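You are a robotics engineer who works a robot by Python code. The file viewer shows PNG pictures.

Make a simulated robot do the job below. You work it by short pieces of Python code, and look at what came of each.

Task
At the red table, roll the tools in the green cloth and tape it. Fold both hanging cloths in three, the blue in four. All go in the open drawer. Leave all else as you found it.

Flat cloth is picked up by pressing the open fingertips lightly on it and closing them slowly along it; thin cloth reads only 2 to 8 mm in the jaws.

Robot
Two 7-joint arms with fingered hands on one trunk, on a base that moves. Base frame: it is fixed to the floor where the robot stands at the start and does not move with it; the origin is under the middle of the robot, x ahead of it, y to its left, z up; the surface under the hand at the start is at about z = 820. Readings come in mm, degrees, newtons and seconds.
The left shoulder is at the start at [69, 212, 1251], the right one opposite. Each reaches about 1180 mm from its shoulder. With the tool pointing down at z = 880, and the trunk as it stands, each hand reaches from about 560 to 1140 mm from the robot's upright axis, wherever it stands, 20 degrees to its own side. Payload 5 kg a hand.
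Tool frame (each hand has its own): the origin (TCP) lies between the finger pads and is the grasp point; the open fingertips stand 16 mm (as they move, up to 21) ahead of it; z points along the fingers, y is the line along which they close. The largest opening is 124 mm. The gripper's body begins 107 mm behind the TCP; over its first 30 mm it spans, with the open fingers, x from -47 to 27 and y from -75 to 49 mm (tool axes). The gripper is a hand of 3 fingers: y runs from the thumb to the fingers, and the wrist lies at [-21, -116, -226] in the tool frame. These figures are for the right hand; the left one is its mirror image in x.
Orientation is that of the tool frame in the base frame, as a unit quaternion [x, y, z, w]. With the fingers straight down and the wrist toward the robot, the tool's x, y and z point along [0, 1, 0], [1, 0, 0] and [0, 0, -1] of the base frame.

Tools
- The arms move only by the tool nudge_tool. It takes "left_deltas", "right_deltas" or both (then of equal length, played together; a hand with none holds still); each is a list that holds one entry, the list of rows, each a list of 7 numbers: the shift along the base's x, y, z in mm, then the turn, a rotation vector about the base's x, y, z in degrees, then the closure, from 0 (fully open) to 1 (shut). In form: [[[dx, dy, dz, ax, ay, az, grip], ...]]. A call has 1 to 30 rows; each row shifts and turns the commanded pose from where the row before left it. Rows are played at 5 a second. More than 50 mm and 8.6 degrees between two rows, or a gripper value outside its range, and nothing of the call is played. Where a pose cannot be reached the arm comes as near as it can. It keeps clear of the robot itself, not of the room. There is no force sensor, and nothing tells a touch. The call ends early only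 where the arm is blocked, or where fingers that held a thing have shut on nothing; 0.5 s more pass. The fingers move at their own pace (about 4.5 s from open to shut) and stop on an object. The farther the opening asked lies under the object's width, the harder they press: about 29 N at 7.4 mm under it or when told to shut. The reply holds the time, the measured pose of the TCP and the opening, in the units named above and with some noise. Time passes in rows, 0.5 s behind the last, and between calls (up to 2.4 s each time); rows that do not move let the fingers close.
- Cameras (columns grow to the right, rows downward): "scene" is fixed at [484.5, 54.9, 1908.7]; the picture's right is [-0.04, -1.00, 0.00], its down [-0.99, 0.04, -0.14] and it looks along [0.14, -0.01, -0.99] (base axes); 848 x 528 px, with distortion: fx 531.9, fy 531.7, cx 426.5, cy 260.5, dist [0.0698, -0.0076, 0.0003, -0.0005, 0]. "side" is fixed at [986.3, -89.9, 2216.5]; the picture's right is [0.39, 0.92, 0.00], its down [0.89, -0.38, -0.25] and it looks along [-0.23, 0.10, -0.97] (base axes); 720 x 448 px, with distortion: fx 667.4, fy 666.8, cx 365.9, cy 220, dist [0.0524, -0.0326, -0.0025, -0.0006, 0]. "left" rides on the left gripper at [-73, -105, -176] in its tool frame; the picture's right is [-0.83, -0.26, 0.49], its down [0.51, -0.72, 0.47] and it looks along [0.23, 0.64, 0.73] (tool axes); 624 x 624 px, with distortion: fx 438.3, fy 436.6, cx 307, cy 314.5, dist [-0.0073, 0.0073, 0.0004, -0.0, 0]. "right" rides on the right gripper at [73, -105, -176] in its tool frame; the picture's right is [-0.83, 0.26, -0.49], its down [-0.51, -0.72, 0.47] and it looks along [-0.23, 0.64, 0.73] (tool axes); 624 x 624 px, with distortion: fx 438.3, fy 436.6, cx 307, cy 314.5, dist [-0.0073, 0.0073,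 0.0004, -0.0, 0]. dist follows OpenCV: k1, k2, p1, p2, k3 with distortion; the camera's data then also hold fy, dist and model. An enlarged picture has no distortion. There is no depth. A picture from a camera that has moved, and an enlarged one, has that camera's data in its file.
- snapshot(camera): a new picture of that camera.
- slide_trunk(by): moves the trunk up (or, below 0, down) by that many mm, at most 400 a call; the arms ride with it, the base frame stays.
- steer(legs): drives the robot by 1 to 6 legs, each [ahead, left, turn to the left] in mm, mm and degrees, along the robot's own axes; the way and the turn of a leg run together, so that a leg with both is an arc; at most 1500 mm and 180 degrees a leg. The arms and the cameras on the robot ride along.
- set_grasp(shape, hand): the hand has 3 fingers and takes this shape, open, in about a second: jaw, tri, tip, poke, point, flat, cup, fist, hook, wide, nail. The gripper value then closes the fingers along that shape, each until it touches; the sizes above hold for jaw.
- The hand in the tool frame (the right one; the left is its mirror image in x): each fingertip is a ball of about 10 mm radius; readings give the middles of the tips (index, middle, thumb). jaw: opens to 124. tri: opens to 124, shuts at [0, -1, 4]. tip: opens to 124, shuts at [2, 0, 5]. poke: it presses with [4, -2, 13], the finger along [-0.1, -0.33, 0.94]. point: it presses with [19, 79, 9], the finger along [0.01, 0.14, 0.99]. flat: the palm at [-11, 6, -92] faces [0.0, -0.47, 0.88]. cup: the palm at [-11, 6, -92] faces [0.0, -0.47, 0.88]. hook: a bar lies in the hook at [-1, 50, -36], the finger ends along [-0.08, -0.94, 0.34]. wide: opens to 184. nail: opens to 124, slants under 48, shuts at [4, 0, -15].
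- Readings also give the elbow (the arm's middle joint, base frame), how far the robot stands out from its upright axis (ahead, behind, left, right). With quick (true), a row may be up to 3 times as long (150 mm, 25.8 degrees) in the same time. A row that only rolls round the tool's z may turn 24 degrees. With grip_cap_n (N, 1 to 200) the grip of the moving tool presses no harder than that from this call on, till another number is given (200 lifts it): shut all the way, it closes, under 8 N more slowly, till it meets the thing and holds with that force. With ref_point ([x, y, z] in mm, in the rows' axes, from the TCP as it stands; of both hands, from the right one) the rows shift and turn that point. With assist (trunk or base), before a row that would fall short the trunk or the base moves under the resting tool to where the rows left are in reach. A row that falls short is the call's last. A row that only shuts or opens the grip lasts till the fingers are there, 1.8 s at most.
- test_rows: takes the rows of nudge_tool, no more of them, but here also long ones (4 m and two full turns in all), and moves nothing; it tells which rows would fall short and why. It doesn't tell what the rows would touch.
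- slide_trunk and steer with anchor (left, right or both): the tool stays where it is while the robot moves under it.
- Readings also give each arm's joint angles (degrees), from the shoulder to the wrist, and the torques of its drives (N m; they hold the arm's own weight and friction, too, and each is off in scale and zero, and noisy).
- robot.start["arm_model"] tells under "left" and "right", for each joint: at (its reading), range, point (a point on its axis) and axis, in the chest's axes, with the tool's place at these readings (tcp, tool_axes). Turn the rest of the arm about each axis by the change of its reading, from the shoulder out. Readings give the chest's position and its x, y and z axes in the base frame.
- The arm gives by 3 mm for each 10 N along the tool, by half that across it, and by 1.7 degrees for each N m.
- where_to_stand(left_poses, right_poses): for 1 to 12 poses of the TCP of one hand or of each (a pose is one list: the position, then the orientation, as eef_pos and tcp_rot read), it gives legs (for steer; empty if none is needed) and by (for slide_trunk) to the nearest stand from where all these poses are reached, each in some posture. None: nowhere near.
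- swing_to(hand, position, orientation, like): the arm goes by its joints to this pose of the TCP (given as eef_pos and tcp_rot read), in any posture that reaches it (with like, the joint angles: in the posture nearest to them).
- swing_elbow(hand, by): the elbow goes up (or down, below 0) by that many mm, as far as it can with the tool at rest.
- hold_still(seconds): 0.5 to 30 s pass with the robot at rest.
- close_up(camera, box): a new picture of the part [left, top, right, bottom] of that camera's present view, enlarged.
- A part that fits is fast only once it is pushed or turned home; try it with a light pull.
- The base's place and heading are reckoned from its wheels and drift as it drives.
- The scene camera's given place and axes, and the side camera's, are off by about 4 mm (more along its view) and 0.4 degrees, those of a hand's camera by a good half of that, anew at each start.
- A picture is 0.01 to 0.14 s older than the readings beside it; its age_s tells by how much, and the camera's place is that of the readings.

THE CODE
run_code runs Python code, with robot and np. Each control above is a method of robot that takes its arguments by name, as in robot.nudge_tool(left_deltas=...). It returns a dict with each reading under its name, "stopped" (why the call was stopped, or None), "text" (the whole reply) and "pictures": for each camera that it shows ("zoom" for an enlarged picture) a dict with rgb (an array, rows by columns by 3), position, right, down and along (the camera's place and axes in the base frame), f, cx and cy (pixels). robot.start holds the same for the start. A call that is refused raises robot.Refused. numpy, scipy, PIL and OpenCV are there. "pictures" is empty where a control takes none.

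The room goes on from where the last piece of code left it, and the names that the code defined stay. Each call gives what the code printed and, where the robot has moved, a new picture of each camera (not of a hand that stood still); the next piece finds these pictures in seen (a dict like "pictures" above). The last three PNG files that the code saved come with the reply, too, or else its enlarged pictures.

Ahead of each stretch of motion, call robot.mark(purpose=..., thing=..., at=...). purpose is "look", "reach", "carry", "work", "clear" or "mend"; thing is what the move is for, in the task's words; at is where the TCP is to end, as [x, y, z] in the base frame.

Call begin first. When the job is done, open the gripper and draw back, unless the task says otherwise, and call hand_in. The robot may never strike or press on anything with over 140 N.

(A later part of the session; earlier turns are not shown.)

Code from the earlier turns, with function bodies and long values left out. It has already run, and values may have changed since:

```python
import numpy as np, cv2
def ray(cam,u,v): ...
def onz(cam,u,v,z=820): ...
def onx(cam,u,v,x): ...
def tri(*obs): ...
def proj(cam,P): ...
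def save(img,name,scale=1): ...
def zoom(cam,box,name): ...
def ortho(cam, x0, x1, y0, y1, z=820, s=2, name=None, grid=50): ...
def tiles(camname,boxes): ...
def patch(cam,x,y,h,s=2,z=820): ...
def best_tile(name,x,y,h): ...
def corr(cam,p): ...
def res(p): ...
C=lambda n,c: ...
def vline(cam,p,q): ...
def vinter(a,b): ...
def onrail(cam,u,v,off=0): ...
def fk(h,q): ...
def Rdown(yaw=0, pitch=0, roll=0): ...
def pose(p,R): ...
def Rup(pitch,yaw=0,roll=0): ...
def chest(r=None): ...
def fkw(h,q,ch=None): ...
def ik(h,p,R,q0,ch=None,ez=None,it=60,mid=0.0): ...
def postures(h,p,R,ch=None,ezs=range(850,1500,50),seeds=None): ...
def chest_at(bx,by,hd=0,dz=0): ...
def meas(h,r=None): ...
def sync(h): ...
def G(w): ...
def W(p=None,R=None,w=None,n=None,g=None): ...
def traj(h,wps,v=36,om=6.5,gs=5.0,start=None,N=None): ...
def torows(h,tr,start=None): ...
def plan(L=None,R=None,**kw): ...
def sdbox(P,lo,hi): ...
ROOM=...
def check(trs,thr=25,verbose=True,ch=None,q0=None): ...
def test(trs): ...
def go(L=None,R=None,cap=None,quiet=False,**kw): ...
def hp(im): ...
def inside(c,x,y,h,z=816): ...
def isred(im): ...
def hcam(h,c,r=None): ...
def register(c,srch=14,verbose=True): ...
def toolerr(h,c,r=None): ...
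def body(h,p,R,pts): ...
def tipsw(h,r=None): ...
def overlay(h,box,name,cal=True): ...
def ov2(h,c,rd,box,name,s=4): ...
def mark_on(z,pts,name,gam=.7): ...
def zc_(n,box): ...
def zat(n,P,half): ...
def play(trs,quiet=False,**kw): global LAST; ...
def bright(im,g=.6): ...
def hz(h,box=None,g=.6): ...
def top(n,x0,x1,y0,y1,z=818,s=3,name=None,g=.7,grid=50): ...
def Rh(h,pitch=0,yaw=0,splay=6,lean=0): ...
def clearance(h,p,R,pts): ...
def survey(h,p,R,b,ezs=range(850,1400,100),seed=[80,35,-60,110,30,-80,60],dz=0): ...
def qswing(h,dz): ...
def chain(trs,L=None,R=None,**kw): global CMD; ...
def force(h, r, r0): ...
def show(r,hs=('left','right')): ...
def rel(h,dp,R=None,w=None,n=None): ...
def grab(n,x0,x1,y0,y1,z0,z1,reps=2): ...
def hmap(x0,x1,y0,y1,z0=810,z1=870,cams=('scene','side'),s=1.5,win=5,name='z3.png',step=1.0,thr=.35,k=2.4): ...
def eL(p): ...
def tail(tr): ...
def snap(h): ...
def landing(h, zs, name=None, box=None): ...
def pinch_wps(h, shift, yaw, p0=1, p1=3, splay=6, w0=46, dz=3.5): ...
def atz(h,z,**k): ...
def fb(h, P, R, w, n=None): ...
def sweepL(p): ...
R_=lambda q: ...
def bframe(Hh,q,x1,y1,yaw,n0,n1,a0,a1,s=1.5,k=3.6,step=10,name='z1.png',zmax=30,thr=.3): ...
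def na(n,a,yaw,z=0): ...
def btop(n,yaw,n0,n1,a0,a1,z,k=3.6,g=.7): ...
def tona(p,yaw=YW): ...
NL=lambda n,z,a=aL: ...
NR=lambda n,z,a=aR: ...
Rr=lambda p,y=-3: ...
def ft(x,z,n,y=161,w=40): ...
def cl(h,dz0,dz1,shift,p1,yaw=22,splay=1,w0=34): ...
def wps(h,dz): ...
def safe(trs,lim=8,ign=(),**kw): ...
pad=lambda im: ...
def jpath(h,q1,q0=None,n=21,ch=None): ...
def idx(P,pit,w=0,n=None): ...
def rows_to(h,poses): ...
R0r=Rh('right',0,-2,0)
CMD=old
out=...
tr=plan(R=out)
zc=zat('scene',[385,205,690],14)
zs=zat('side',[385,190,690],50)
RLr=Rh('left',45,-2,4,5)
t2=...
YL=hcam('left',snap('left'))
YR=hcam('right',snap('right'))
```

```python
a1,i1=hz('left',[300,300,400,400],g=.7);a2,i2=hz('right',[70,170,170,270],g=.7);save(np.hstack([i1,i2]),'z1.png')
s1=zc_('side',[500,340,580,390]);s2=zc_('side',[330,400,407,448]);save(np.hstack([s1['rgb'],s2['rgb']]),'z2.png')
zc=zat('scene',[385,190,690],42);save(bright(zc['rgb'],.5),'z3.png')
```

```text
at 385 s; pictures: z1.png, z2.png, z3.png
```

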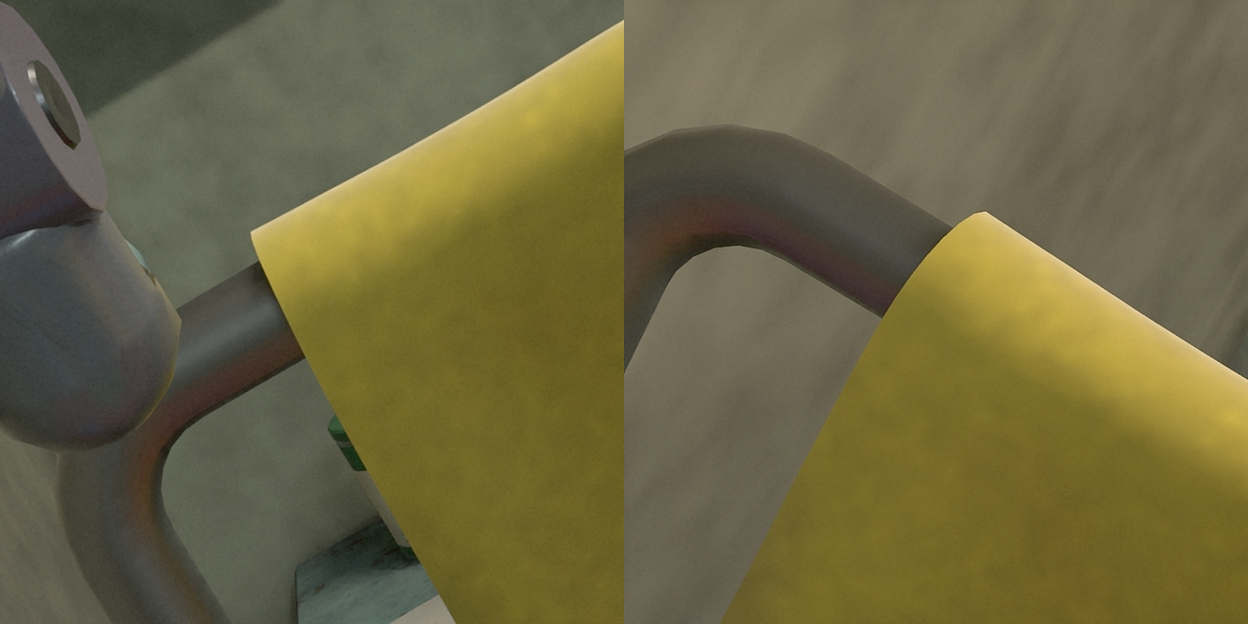

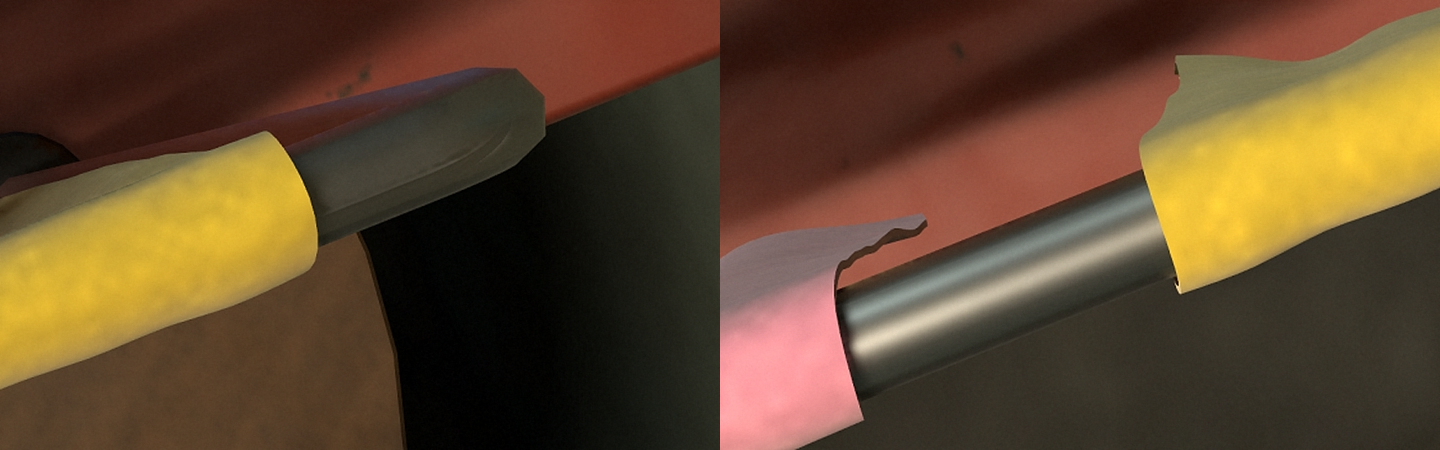

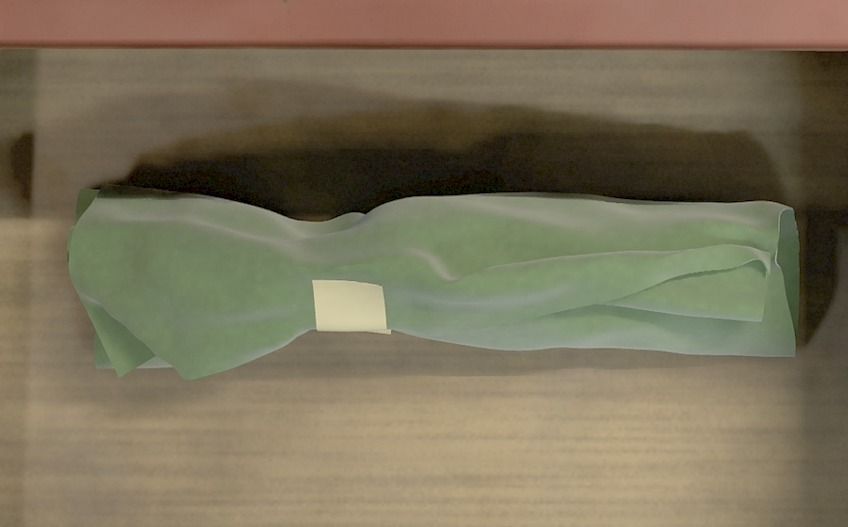

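```python
def onx(cam,u,v,x):
    o,d=ray(cam,u,v);return o+d*(x-o[0])/d[0]
print(tri((a2,292,272),(s1,303,198)),tri((a1,281,310),(s1,303,198)),tri((a1,281,310),(a2,292,272)))
for z_ in(1284,1288):print(onz(s1,303,198,z_).round(1),onz(s2,440,225,z_).round(1),onz(s2,128,345,z_).round(1))
print('L',onx(a1,281,310,1031).round(1),onx(a1,250,232,1039).round(1),'R',onx(a2,292,272,1031).round(1),onx(a2,360,211,1039).round(1))
print('L right edge top',onx(YL,585,198,1031).round(1),'R hem',onx(YR,248,502,1016).round(1),'L hem',onx(YL,443,512,1030).round(1))
```

```text
(array([1042.4,  141.7, 1237. ]), [0.7, 0.7]) (array([1042.8,  147. , 1232.3]), [4.8, 4.8]) (array([1079.4,  154.1, 1227.9]), [1.2, 1.2])
[1039.9  129.8 1284. ] [1031.2  -98.1 1284. ] [1028.9 -145.3 1284. ]
[1039.6  128.9 1288. ] [1031.  -98. 1288.] [1028.7 -145.1 1288. ]
L [1031.   150.9 1235.5] [1039.   149.3 1246.3] R [1031.   138.9 1239.5] [1039.   137.3 1249.9]
L right edge top [1031.   -89.  1243.2] R hem [1016.   -88.3 1066.5] L hem [1030.   152.  1059.3]
at 385 s; pictures: none, as the robot has not moved
```

```python
ROOM['rail']=([1015,-385,1226],[1045,220,1250])
RLr=Rh('left',40,-2,3,3);RRr=Rh('right',40,-2,3,3)
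AXL=np.array([1040,129,1234.]);AXR=np.array([1034,-77,1238.])
t2=safe(plan(L=[W([945,140,1285],RLr,44),W(AXL-RLr[:,2]*42,RLr,44)],R=[W([940,-65,1286],RRr,44),W(AXR-RRr[:,2]*42,RRr,44)]))
r=play(t2)
def railview(h,AX,box):
    z,im=hz(h,box,g=.7);d=np.array([np.sin(np.radians(2.2)),np.cos(np.radians(2.2)),0]);d[0]=abs(d[0])
    P=np.array([AX+d*t for t in(-70,70)]);cv2.polylines(im,[proj(z,P).round().astype(np.int32)],False,(255,0,0),1)
    u=proj(z,AX)[0];cv2.circle(im,(int(u[0]),int(u[1])),4,(0,0,255),-1);return z,im
zl,a=railview('left',AXL,[240,300,440,500]);zr,b=railview('right',AXR,[180,320,380,520]);save(np.hstack([a,b]),'z1.png')
s=zc_('side',[330,300,568,448]);save(s['rgb'],'z2.png')
```

```text
left N 7 near: {} unreach [] elbow [ 447.  462. 1305.] q [122.   7. -86.  51.  30. -43.  64.]
right N 7 near: {} unreach [] elbow [ 372. -244. 1242.] q [113.  37. -66.  63.  42. -37.  35.]
arm-arm (49, 'cam', 'cam', 3)
left t 387.1 p [1013.3  131.2 1265.2] err [ 0.1 -0.9 -1. ] rerr [-0.1 -0.3  0. ] w 44.5 elbow [ 447.  461. 1301.]
    q [122, 7, -85, 51, 29, -43, 64] tips [[-8.4, 32.6, 5.3], [15.8, 31.5, 5.8], [0.1, -33.1, 4.2]] tq [67.71, 1.48, 11.51, 0.62, -0.65, 0.67, -0.18]
right t 387.1 p [1008.4  -79.7 1270. ] err [ 1.3 -1.4 -0.2] rerr [-0.4 -0.3  0.1] w 45.5 elbow [ 372. -243. 1242.]
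    q [113, 37, -66, 62, 42, -36, 34] tips [[8.8, 32.9, 5.0], [-15.4, 32.2, 5.1], [-0.2, -33.4, 2.8]] tq [42.11, 0.14, 13.52, 6.13, -0.46, 1.86, 0.26]
at 387 s; pictures: scene, right, left, side, z1.png, z2.png
```

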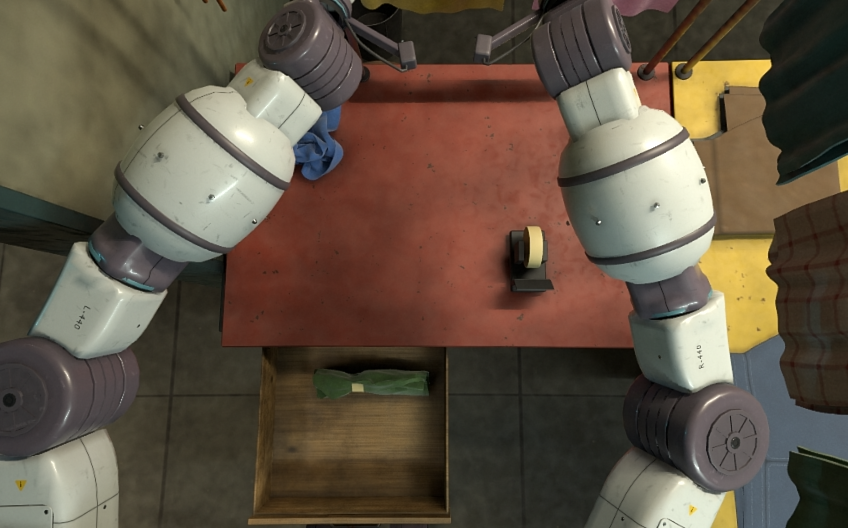

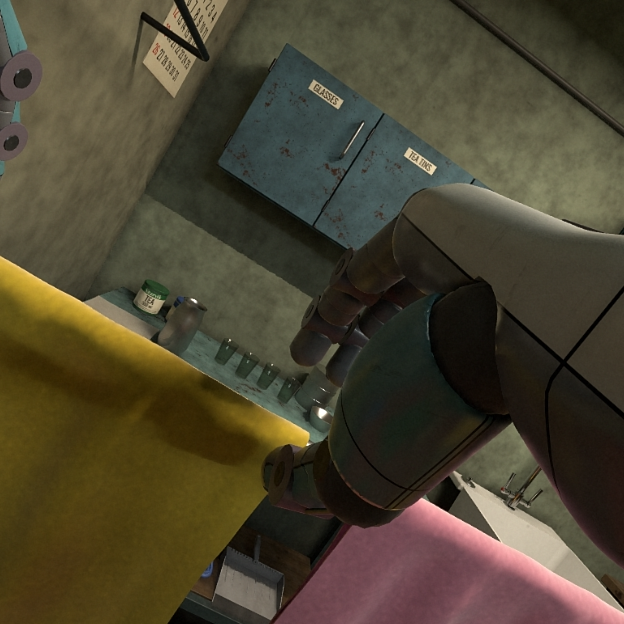

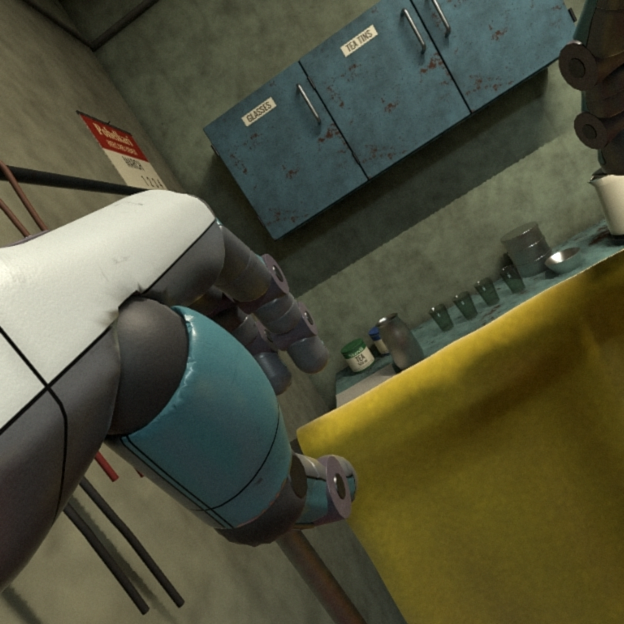

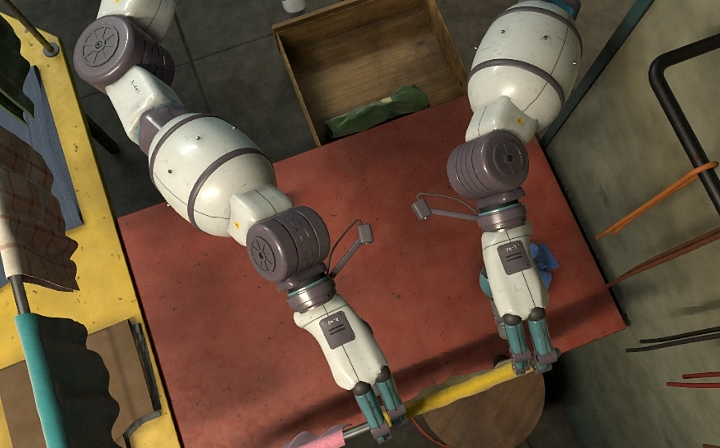

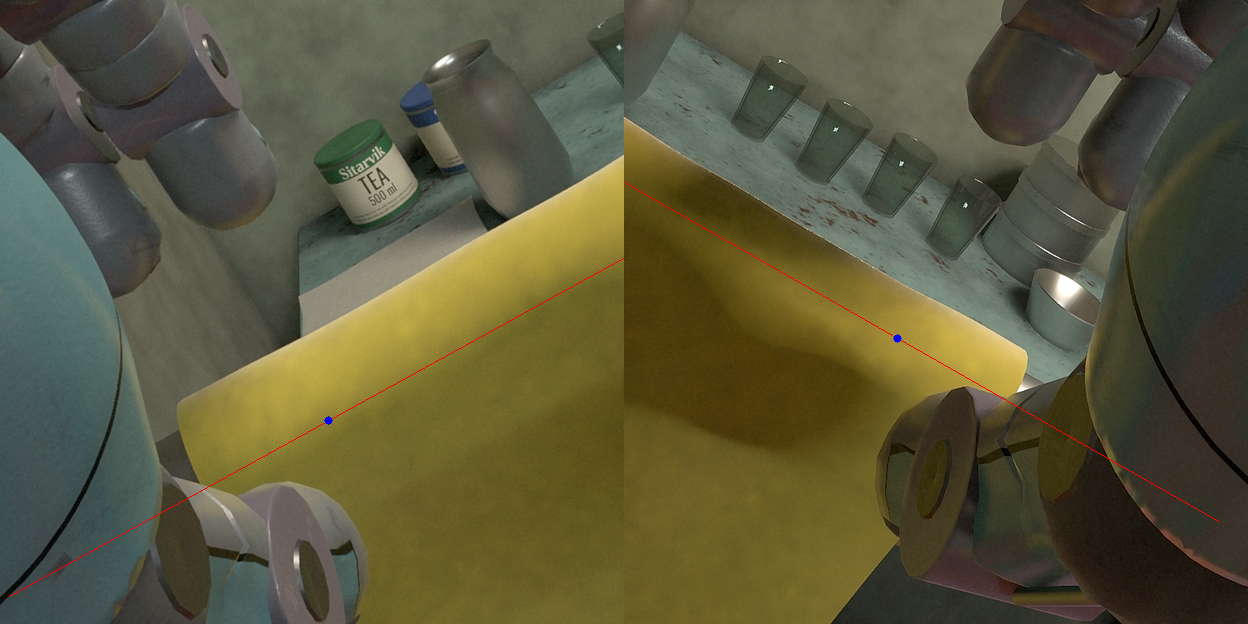

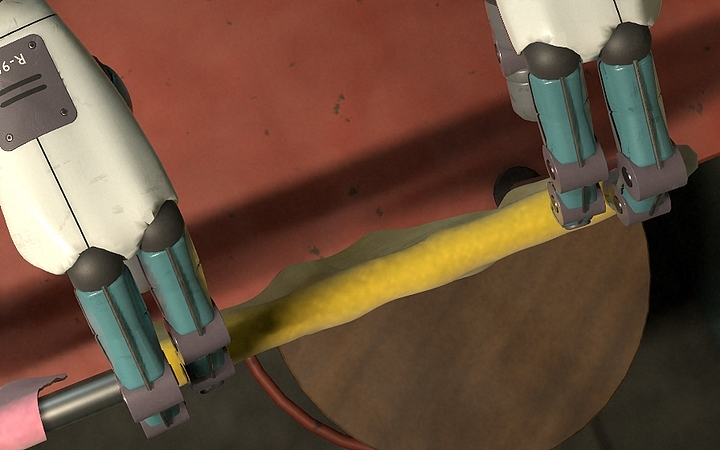

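```python
AXL=np.array([1040,129,1236.]);AXR=np.array([1033.5,-76,1236.5])
t2=safe(plan(L=[W(AXL-RLr[:,2]*7.5,RLr,40,n=5),W(None,None,8,n=7),W(None,n=1)],R=[W(AXR-RRr[:,2]*7.5,RRr,40,n=5),W(None,None,8,n=7),W(None,n=1)]),ign=('rail',))
r=play(t2,grip_cap_n=5)
zl,a=hz('left',[240,300,440,500]);zr,b=hz('right',[180,300,380,500]);save(np.hstack([a,b]),'z1.png')
```

```text
left N 13 near: {'postL': (16, 'fing', 4)} unreach [] elbow [ 448.  434. 1290.] q [120.   3. -85.  44.  29. -39.  62.]
right N 13 near: {} unreach [] elbow [ 382. -224. 1234.] q [112.  34. -67.  58.  42. -33.  33.]
arm-arm (50, 'cam', 'cam', 12)
left t 392.7 p [1035.8  128.7 1241.3] err [ 0.6 -0.9 -0.5] rerr [-0.1 -0.4  0. ] w 21.3 elbow [ 449.  434. 1288.]
    q [120, 3, -85, 44, 28, -39, 63] tips [[-7.5, 19.6, 4.9], [15.9, 19.9, 5.4], [-0.9, -16.0, 1.2]] tq [65.03, 0.29, 9.48, 0.78, -0.12, 0.47, -0.34]
right t 392.7 p [1029.   -77.5 1241.8] err [ 0.3 -1.3 -0.5] rerr [-0.2 -0.1  0.2] w 16.4 elbow [ 383. -225. 1232.]
    q [111, 34, -66, 58, 42, -33, 33] tips [[9.1, 15.8, 4.7], [-15.4, 17.5, 4.5], [-0.1, -20.0, 4.0]] tq [44.8, 1.13, 13.69, 6.64, -0.5, 2.22, 0.24]
at 393 s; pictures: scene, right, left, side, z1.png
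```

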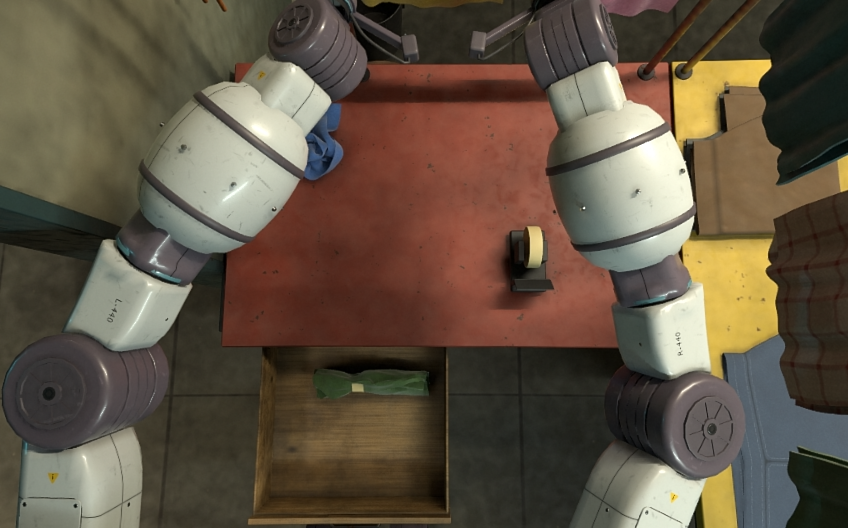

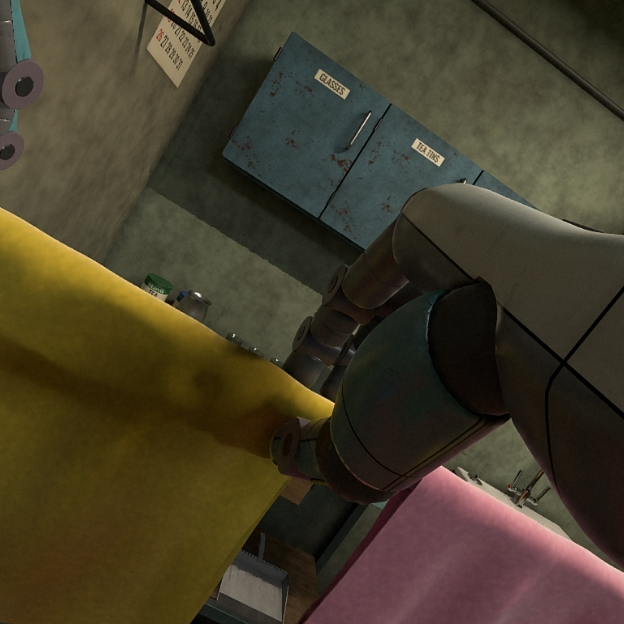

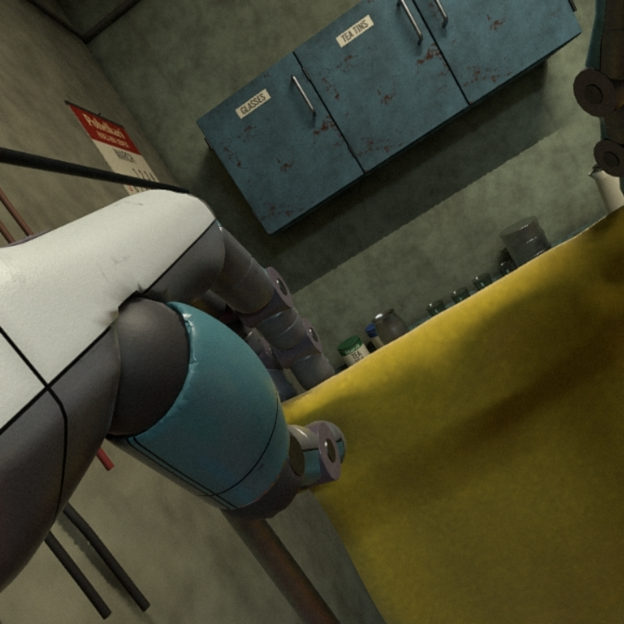

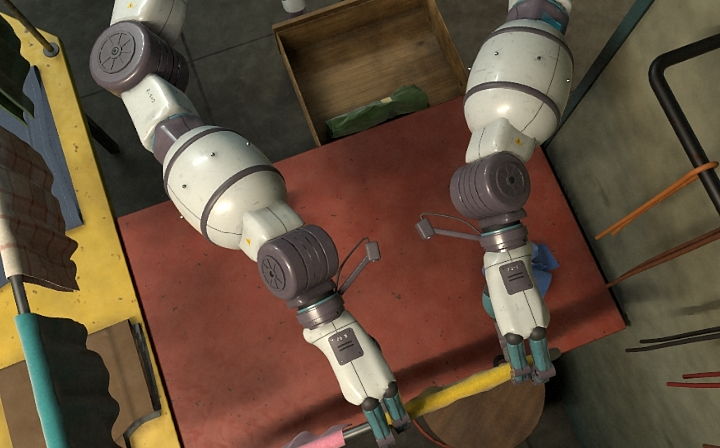

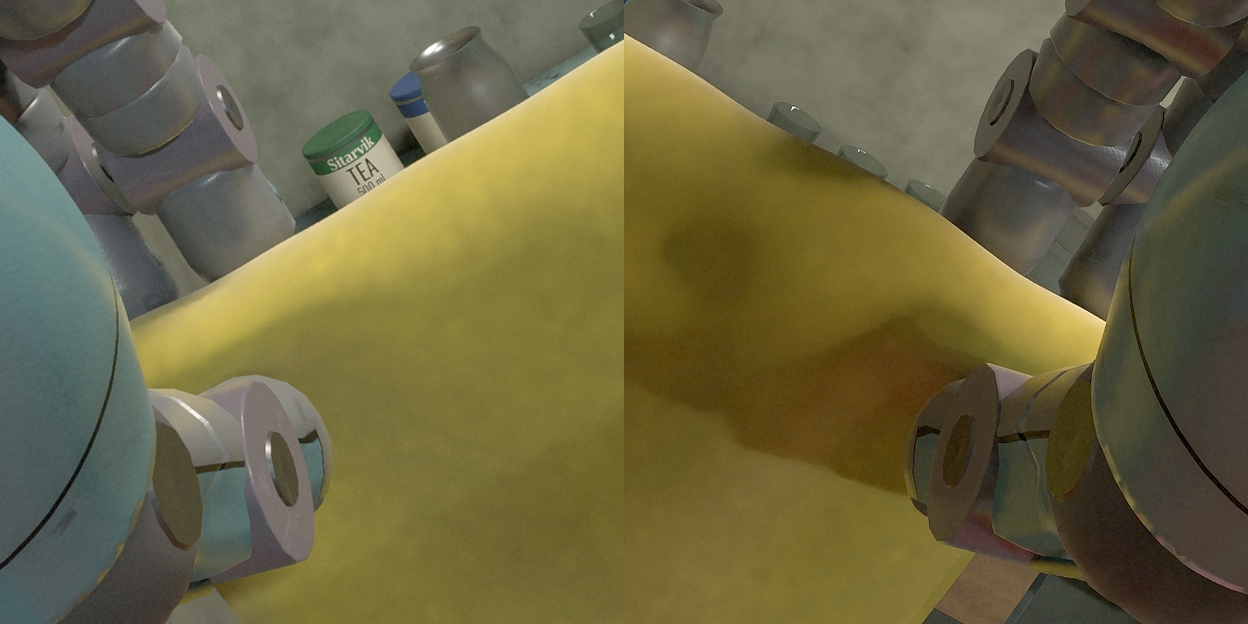

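```python
robot.mark(purpose='work',thing='yellow cloth: pinch it on the rail and draw a third over',at=[985,-77,1250])
def offrail(h,Rr):
    c=CMD[h][0];z=Rr[:,2]
    return [W(c-z*5,None,0,n=2.5),W(c-z*10,None,0,n=4),W(c-z*14,None,0,n=4),W(None,n=2),W(c-z*30,None,0,n=3)]
r=play(safe(plan(L=offrail('left',RLr),R=offrail('right',RRr)),ign=('rail',)),grip_cap_n=8)
zl,a=hz('left',[240,300,440,500]);zr,b=hz('right',[180,300,380,500]);save(np.hstack([a,b]),'z1.png')
```

```text
left N 16 near: {'postL': (17, 'fing', 0)} unreach [] elbow [ 447.  457. 1300.] q [121.   6. -84.  50.  29. -43.  63.]
right N 16 near: {} unreach [] elbow [ 373. -240. 1239.] q [112.  36. -66.  62.  42. -37.  34.]
arm-arm (50, 'cam', 'cam', 0)
left t 397.2 p [1014.8  131.6 1264.6] err [-1.3 -0.2 -0.2] rerr [-0.1 -0.3  0. ] w 9.9 elbow [ 447.  460. 1302.]
    q [122, 6, -86, 51, 29, -43, 64] tips [[-7.9, 10.4, 4.1], [15.6, 12.9, 3.1], [-1.1, -8.8, 1.5]] tq [67.93, 0.23, 11.48, -0.17, -0.48, 0.66, -0.21]
right t 397.2 p [1009.5  -77.6 1266. ] err [ 0.  -0.5  0.7] rerr [-0.2 -0.3  0.2] w 10.9 elbow [ 373. -242. 1240.]
    q [112, 37, -66, 62, 42, -36, 34] tips [[7.7, 9.8, 3.9], [-14.9, 13.2, 3.0], [1.3, -10.1, 0.6]] tq [42.61, 1.23, 12.32, 5.27, -0.35, 1.77, 0.31]
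at 397 s; pictures: scene, right, left, side, z1.png
```

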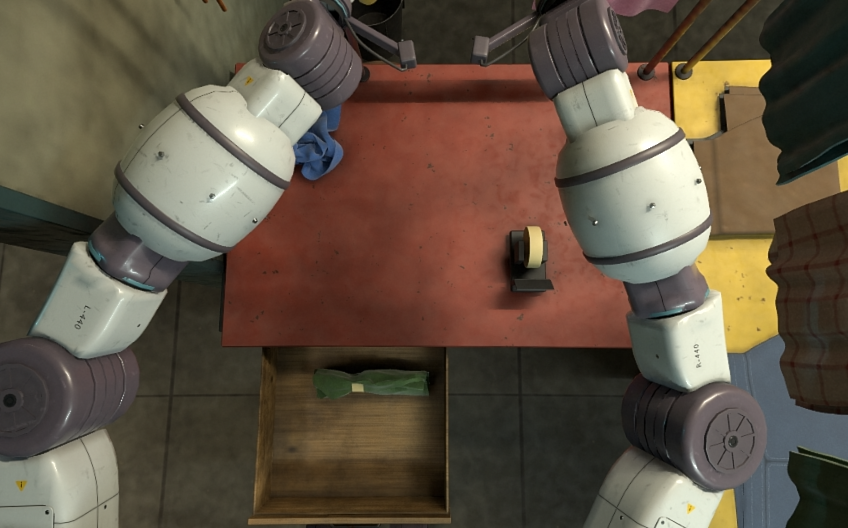

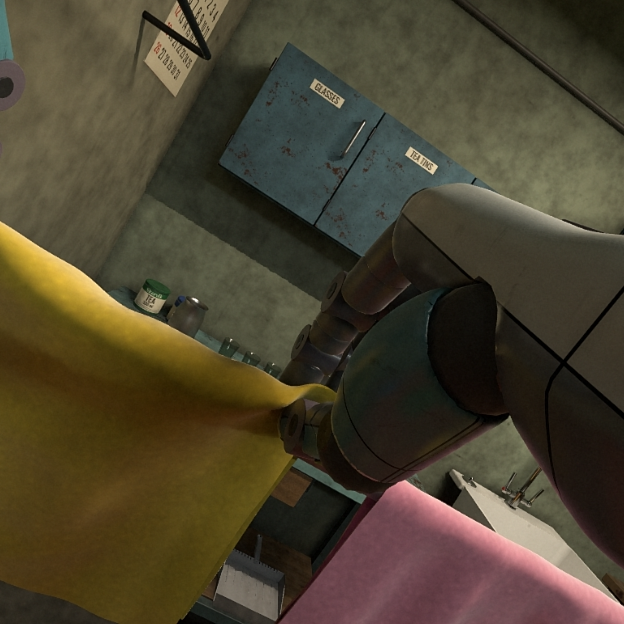

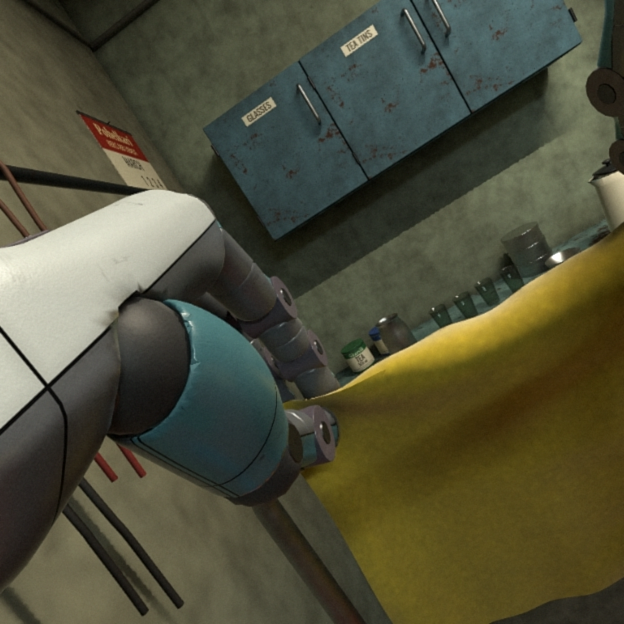

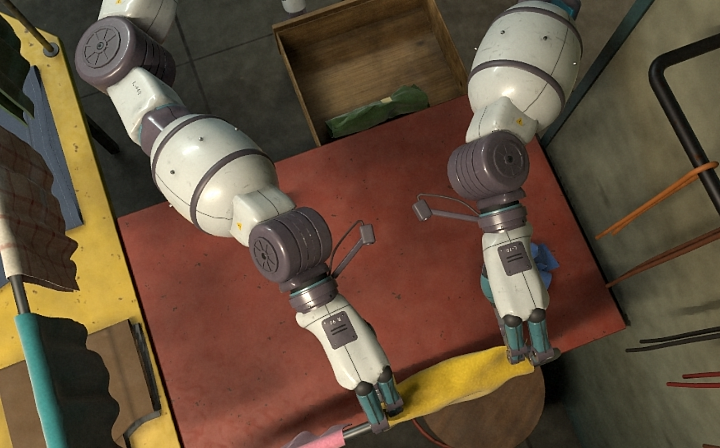

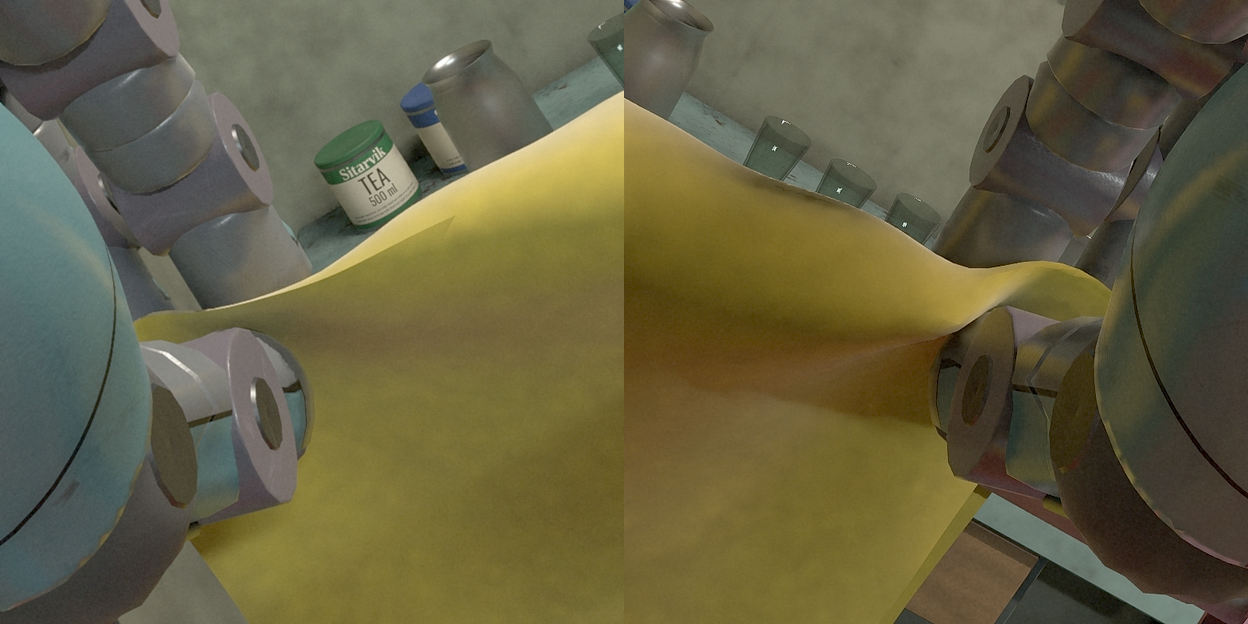

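```python
def shift(AX,Rr,d):
    return [W(AX+[-(d+2.6)*.72,1,24],Rr,n=3),W(AX+[-(d+2.6),1,13],Rr,n=3),W(AX+[-d*.9,0,-10],Rr,n=3),W(AX+[-43,0,-26],Rr,n=3)]
r=play(safe(plan(L=shift(AXL,RLr,67),R=shift(AXR,RRr,67)),ign=('rail',)),grip_cap_n=12)
YL=hcam('left',snap('left'));YR=hcam('right',snap('right'))
save(np.hstack([bright(YL['rgb'],.7),bright(YR['rgb'],.7)]),'z1.png')
s=zc_('side',[330,300,568,448]);save(s['rgb'],'z2.png')
```

```text
left N 12 near: {} unreach [] elbow [ 448.  482. 1274.] q [119.   9. -87.  57.  23. -45.  70.]
right N 12 near: {} unreach [] elbow [ 356. -262. 1207.] q [107.  40. -66.  69.  35. -36.  41.]
arm-arm (49, 'cam', 'cam', 11)
left t 400.8 p [ 996.3  128.4 1209. ] err [-0.7 -0.6 -1. ] rerr [-0.1 -0.2 -0.1] w 5.2 elbow [ 448.  483. 1275.]
    q [119, 9, -87, 58, 23, -45, 71] tips [[-7.9, 11.5, 5.1], [14.4, 9.2, 4.4], [-1.3, -9.1, 1.9]] tq [67.46, 0.67, 12.51, 0.3, -0.77, 0.48, -0.2]
right t 400.8 p [ 990.7  -76.5 1210. ] err [ 0.2 -0.5 -0.5] rerr [-0.3 -0.2  0.1] w 7.8 elbow [ 355. -264. 1208.]
    q [107, 40, -66, 69, 35, -36, 42] tips [[8.8, 8.7, 4.0], [-14.1, 11.5, 2.3], [0.7, -8.9, 2.1]] tq [41.35, 2.85, 14.61, 5.93, -0.68, 1.66, 0.35]
at 401 s; pictures: scene, right, left, side, z1.png, z2.png
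```

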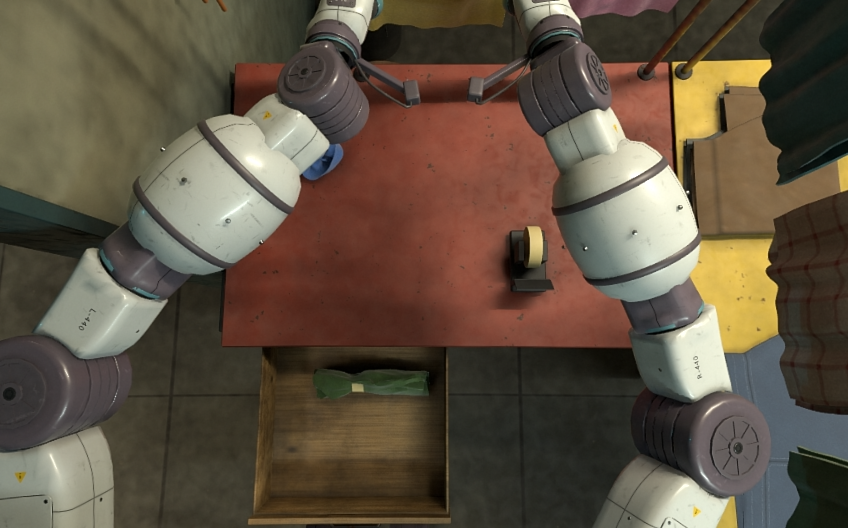

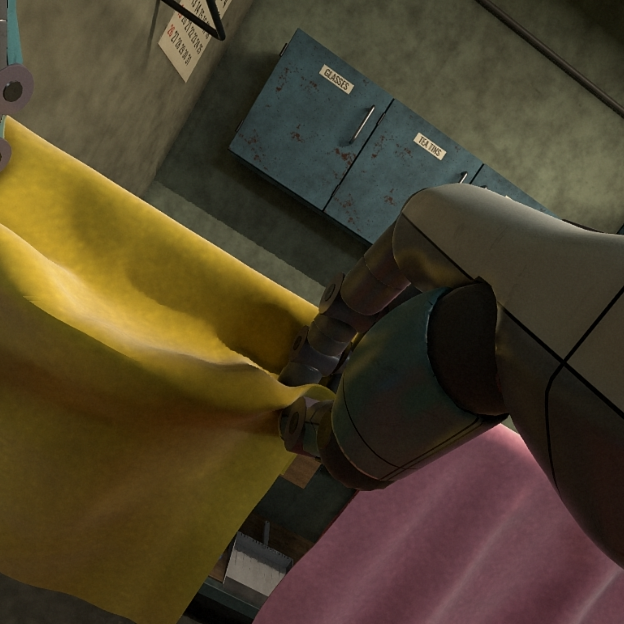

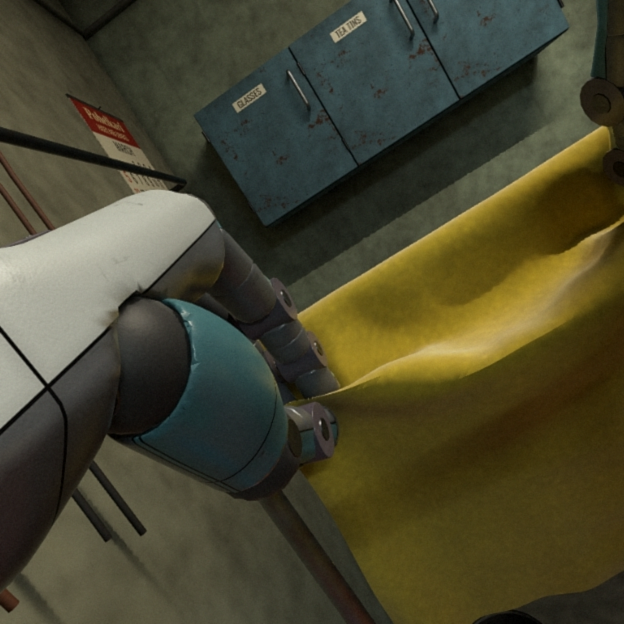

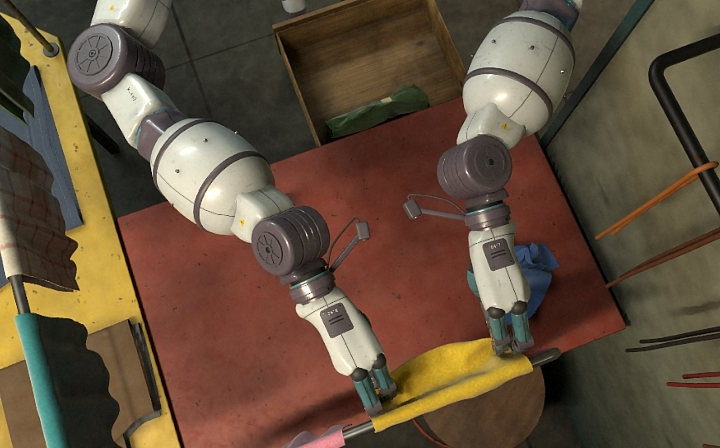

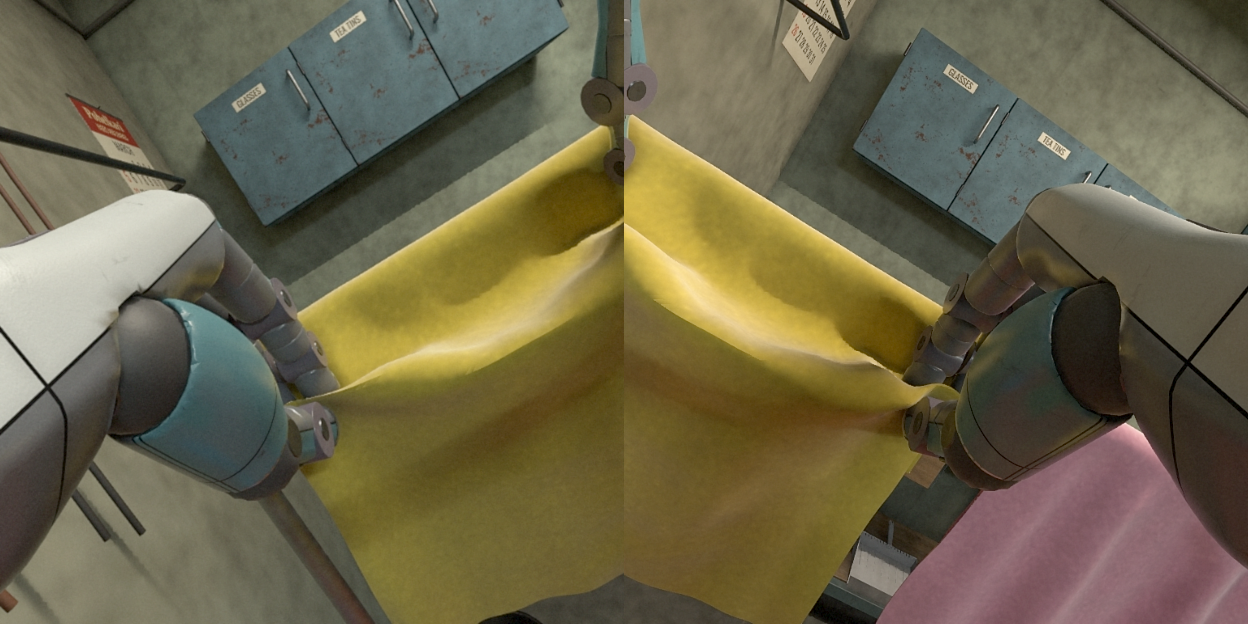

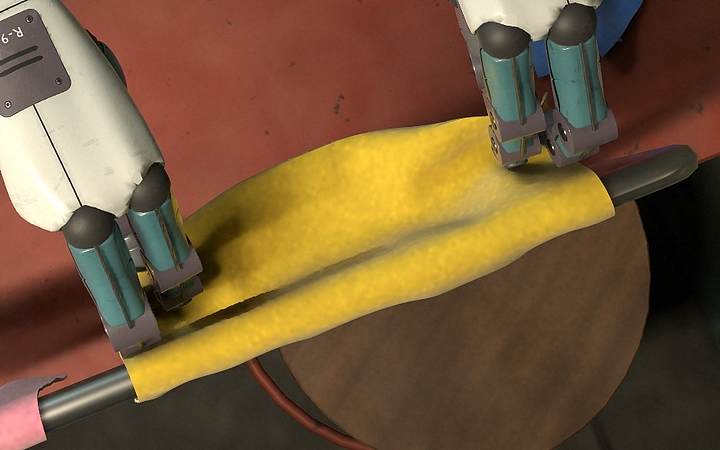

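```python
def letgo(AX,Rr):
    return [W(AX+[-43,0,-30],Rr,26,n=5),W(AX+[-62,1,-26],Rr,40,n=3),W(AX+[-66,2,8],Rr,44,n=2.5),W(AX-Rr[:,2]*44,Rr,44,n=3.5)]
robot.mark(purpose='reach',thing='yellow cloth at its one-third line',at=[1029,-77,1242])
r=play(safe(plan(L=letgo(AXL,RLr),R=letgo(AXR,RRr)),ign=('rail',)),grip_cap_n=200)
YL=hcam('left',snap('left'));YR=hcam('right',snap('right'))
s=zc_('side',[330,300,568,448]);save(s['rgb'],'z2.png')
sc=zc_('scene',[330,0,560,143]);save(bright(sc['rgb'],.7),'z1.png')
```

```text
left N 14 near: {} unreach [] elbow [ 447.  463. 1308.] q [122.   7. -86.  51.  30. -44.  64.]
right N 14 near: {} unreach [] elbow [ 371. -245. 1243.] q [113.  37. -67.  63.  42. -37.  35.]
arm-arm (49, 'cam', 'cam', 9)
left t 406.3 p [1011.7  131.5 1268.8] err [-0.2 -0.8 -0.9] rerr [-0.1 -0.3  0. ] w 41.6 elbow [ 447.  463. 1304.]
    q [122, 7, -85, 52, 29, -44, 64] tips [[-8.5, 32.0, 4.4], [15.9, 31.4, 5.2], [0.1, -32.4, 4.3]] tq [68.01, 1.18, 11.56, 0.42, -0.59, 0.69, -0.26]
right t 406.3 p [1006.2  -78.1 1269.5] err [ 0.9 -0.8 -0.7] rerr [-0.3 -0.2  0.1] w 44.2 elbow [ 371. -244. 1241.]
    q [112, 37, -66, 63, 42, -37, 34] tips [[8.9, 30.7, 4.7], [-15.9, 32.2, 4.5], [-0.2, -33.0, 4.1]] tq [42.16, 1.6, 13.52, 5.52, -0.5, 1.89, 0.31]
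at 406 s; pictures: scene, right, left, side, z2.png, z1.png
```

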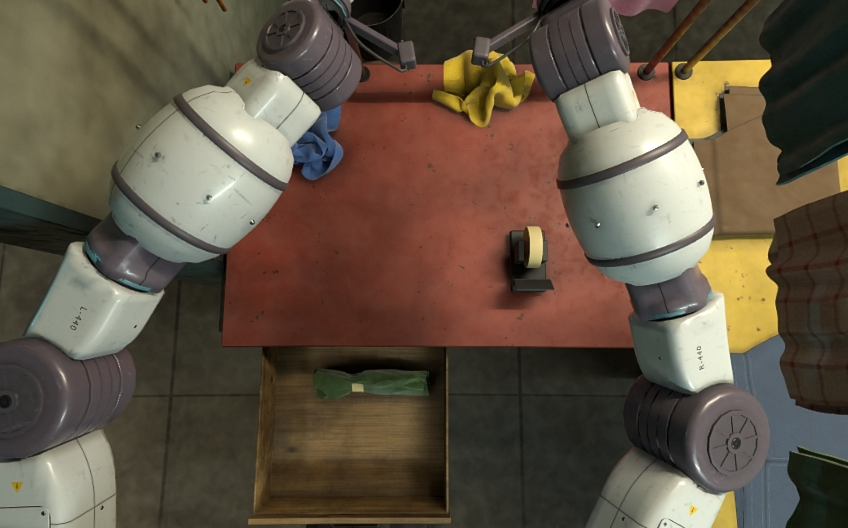

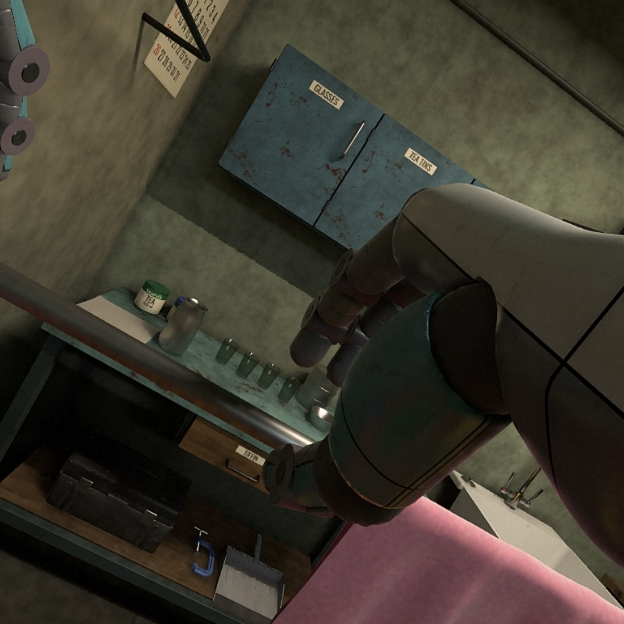

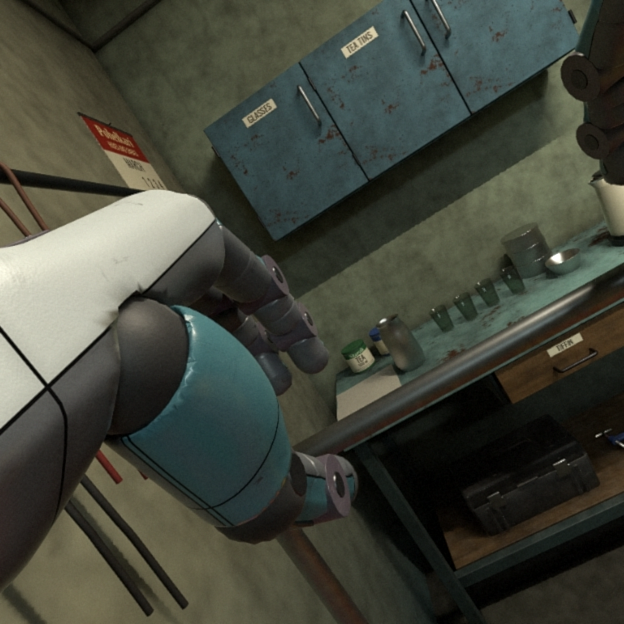

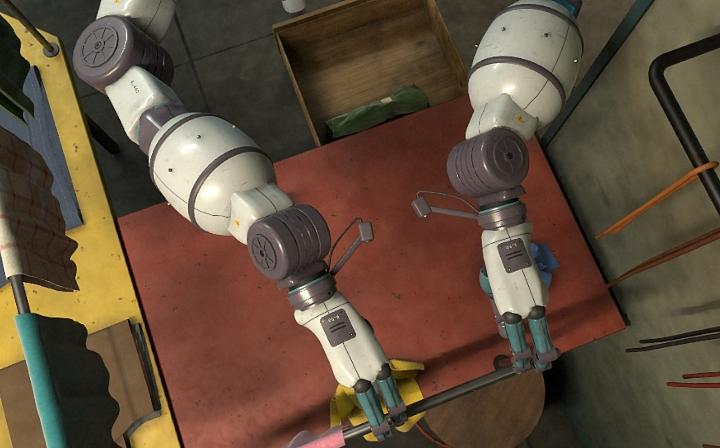

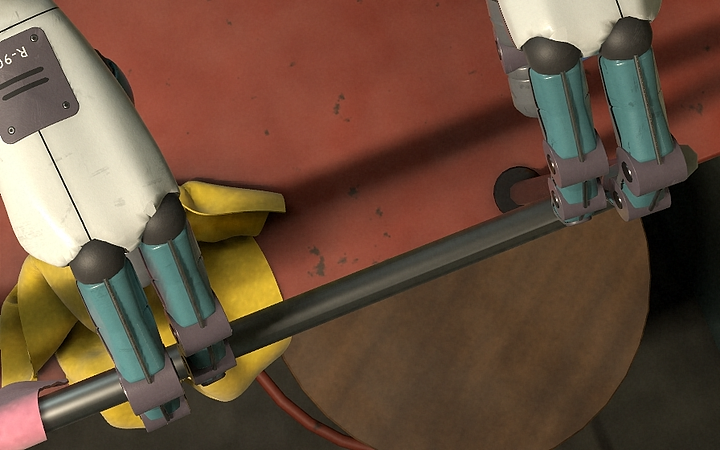

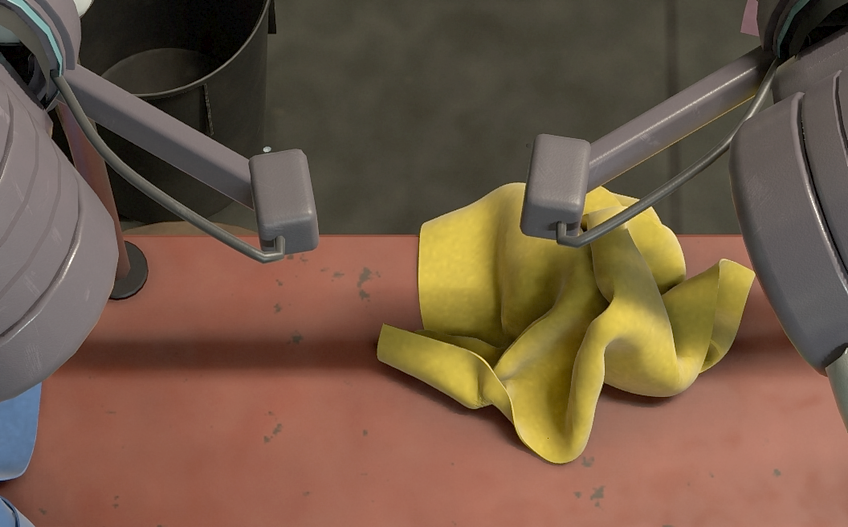

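```python
robot.mark(purpose='mend',thing='yellow cloth that slid off the rail',at=[850,-70,990])
t2=safe(plan(L=[W([945,140,1250],Rh('left',38,-2,3,3),44),W([830,150,1000],Rh('left',24,-8,3,0),44)],R=[W([940,-72,1250],Rh('right',38,-2,3,3),44),W([835,-62,990],Rh('right',24,-2,3,0),44)]))
r=play(t2)
a=top('scene',880,1120,-240,60,z=835,s=3.2,g=.7);b=top('side',880,1120,-240,60,z=835,s=3.2,g=.7);save(np.hstack([a,b]),'z1.png')
YL=hcam('left',snap('left'));YR=hcam('right',snap('right'))
Hh,q,im=hmap(890,1110,-230,50,k=3.4,win=2.5,thr=.3,z0=805,z1=900,name='z2.png')
```

```text
left N 12 near: {} unreach [] elbow [ 424.  590. 1197.] q [109.  22. -91.  87.  26. -58.  74.]
right N 12 near: {} unreach [] elbow [ 274. -334. 1137.] q [ 93.  51. -70.  93.  29. -49.  55.]
arm-arm (54, 'cam', 'cam', 0)
left t 409.1 p [829.3 150.  999.4] err [-0.7  0.  -0.6] rerr [ 0.2 -0.5  0.3] w 41.6 elbow [ 424.  590. 1196.]
    q [110, 22, -92, 88, 25, -58, 75] tips [[-8.5, 32.0, 4.4], [15.9, 31.4, 5.2], [0.1, -32.4, 4.3]] tq [58.58, -0.98, 15.15, 1.34, -0.81, 0.48, -0.29]
right t 409.1 p [835.4 -62.6 989.6] err [ 0.4 -0.6 -0.4] rerr [ 0.  -0.   0.2] w 44.2 elbow [ 273. -335. 1137.]
    q [94, 52, -70, 93, 29, -49, 55] tips [[8.9, 30.7, 4.7], [-15.9, 32.2, 4.5], [-0.2, -33.0, 4.1]] tq [34.86, 8.8, 15.6, 5.06, -0.88, 1.11, 0.15]
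at 409 s; pictures: scene, right, left, side, z1.png, z2.png
```

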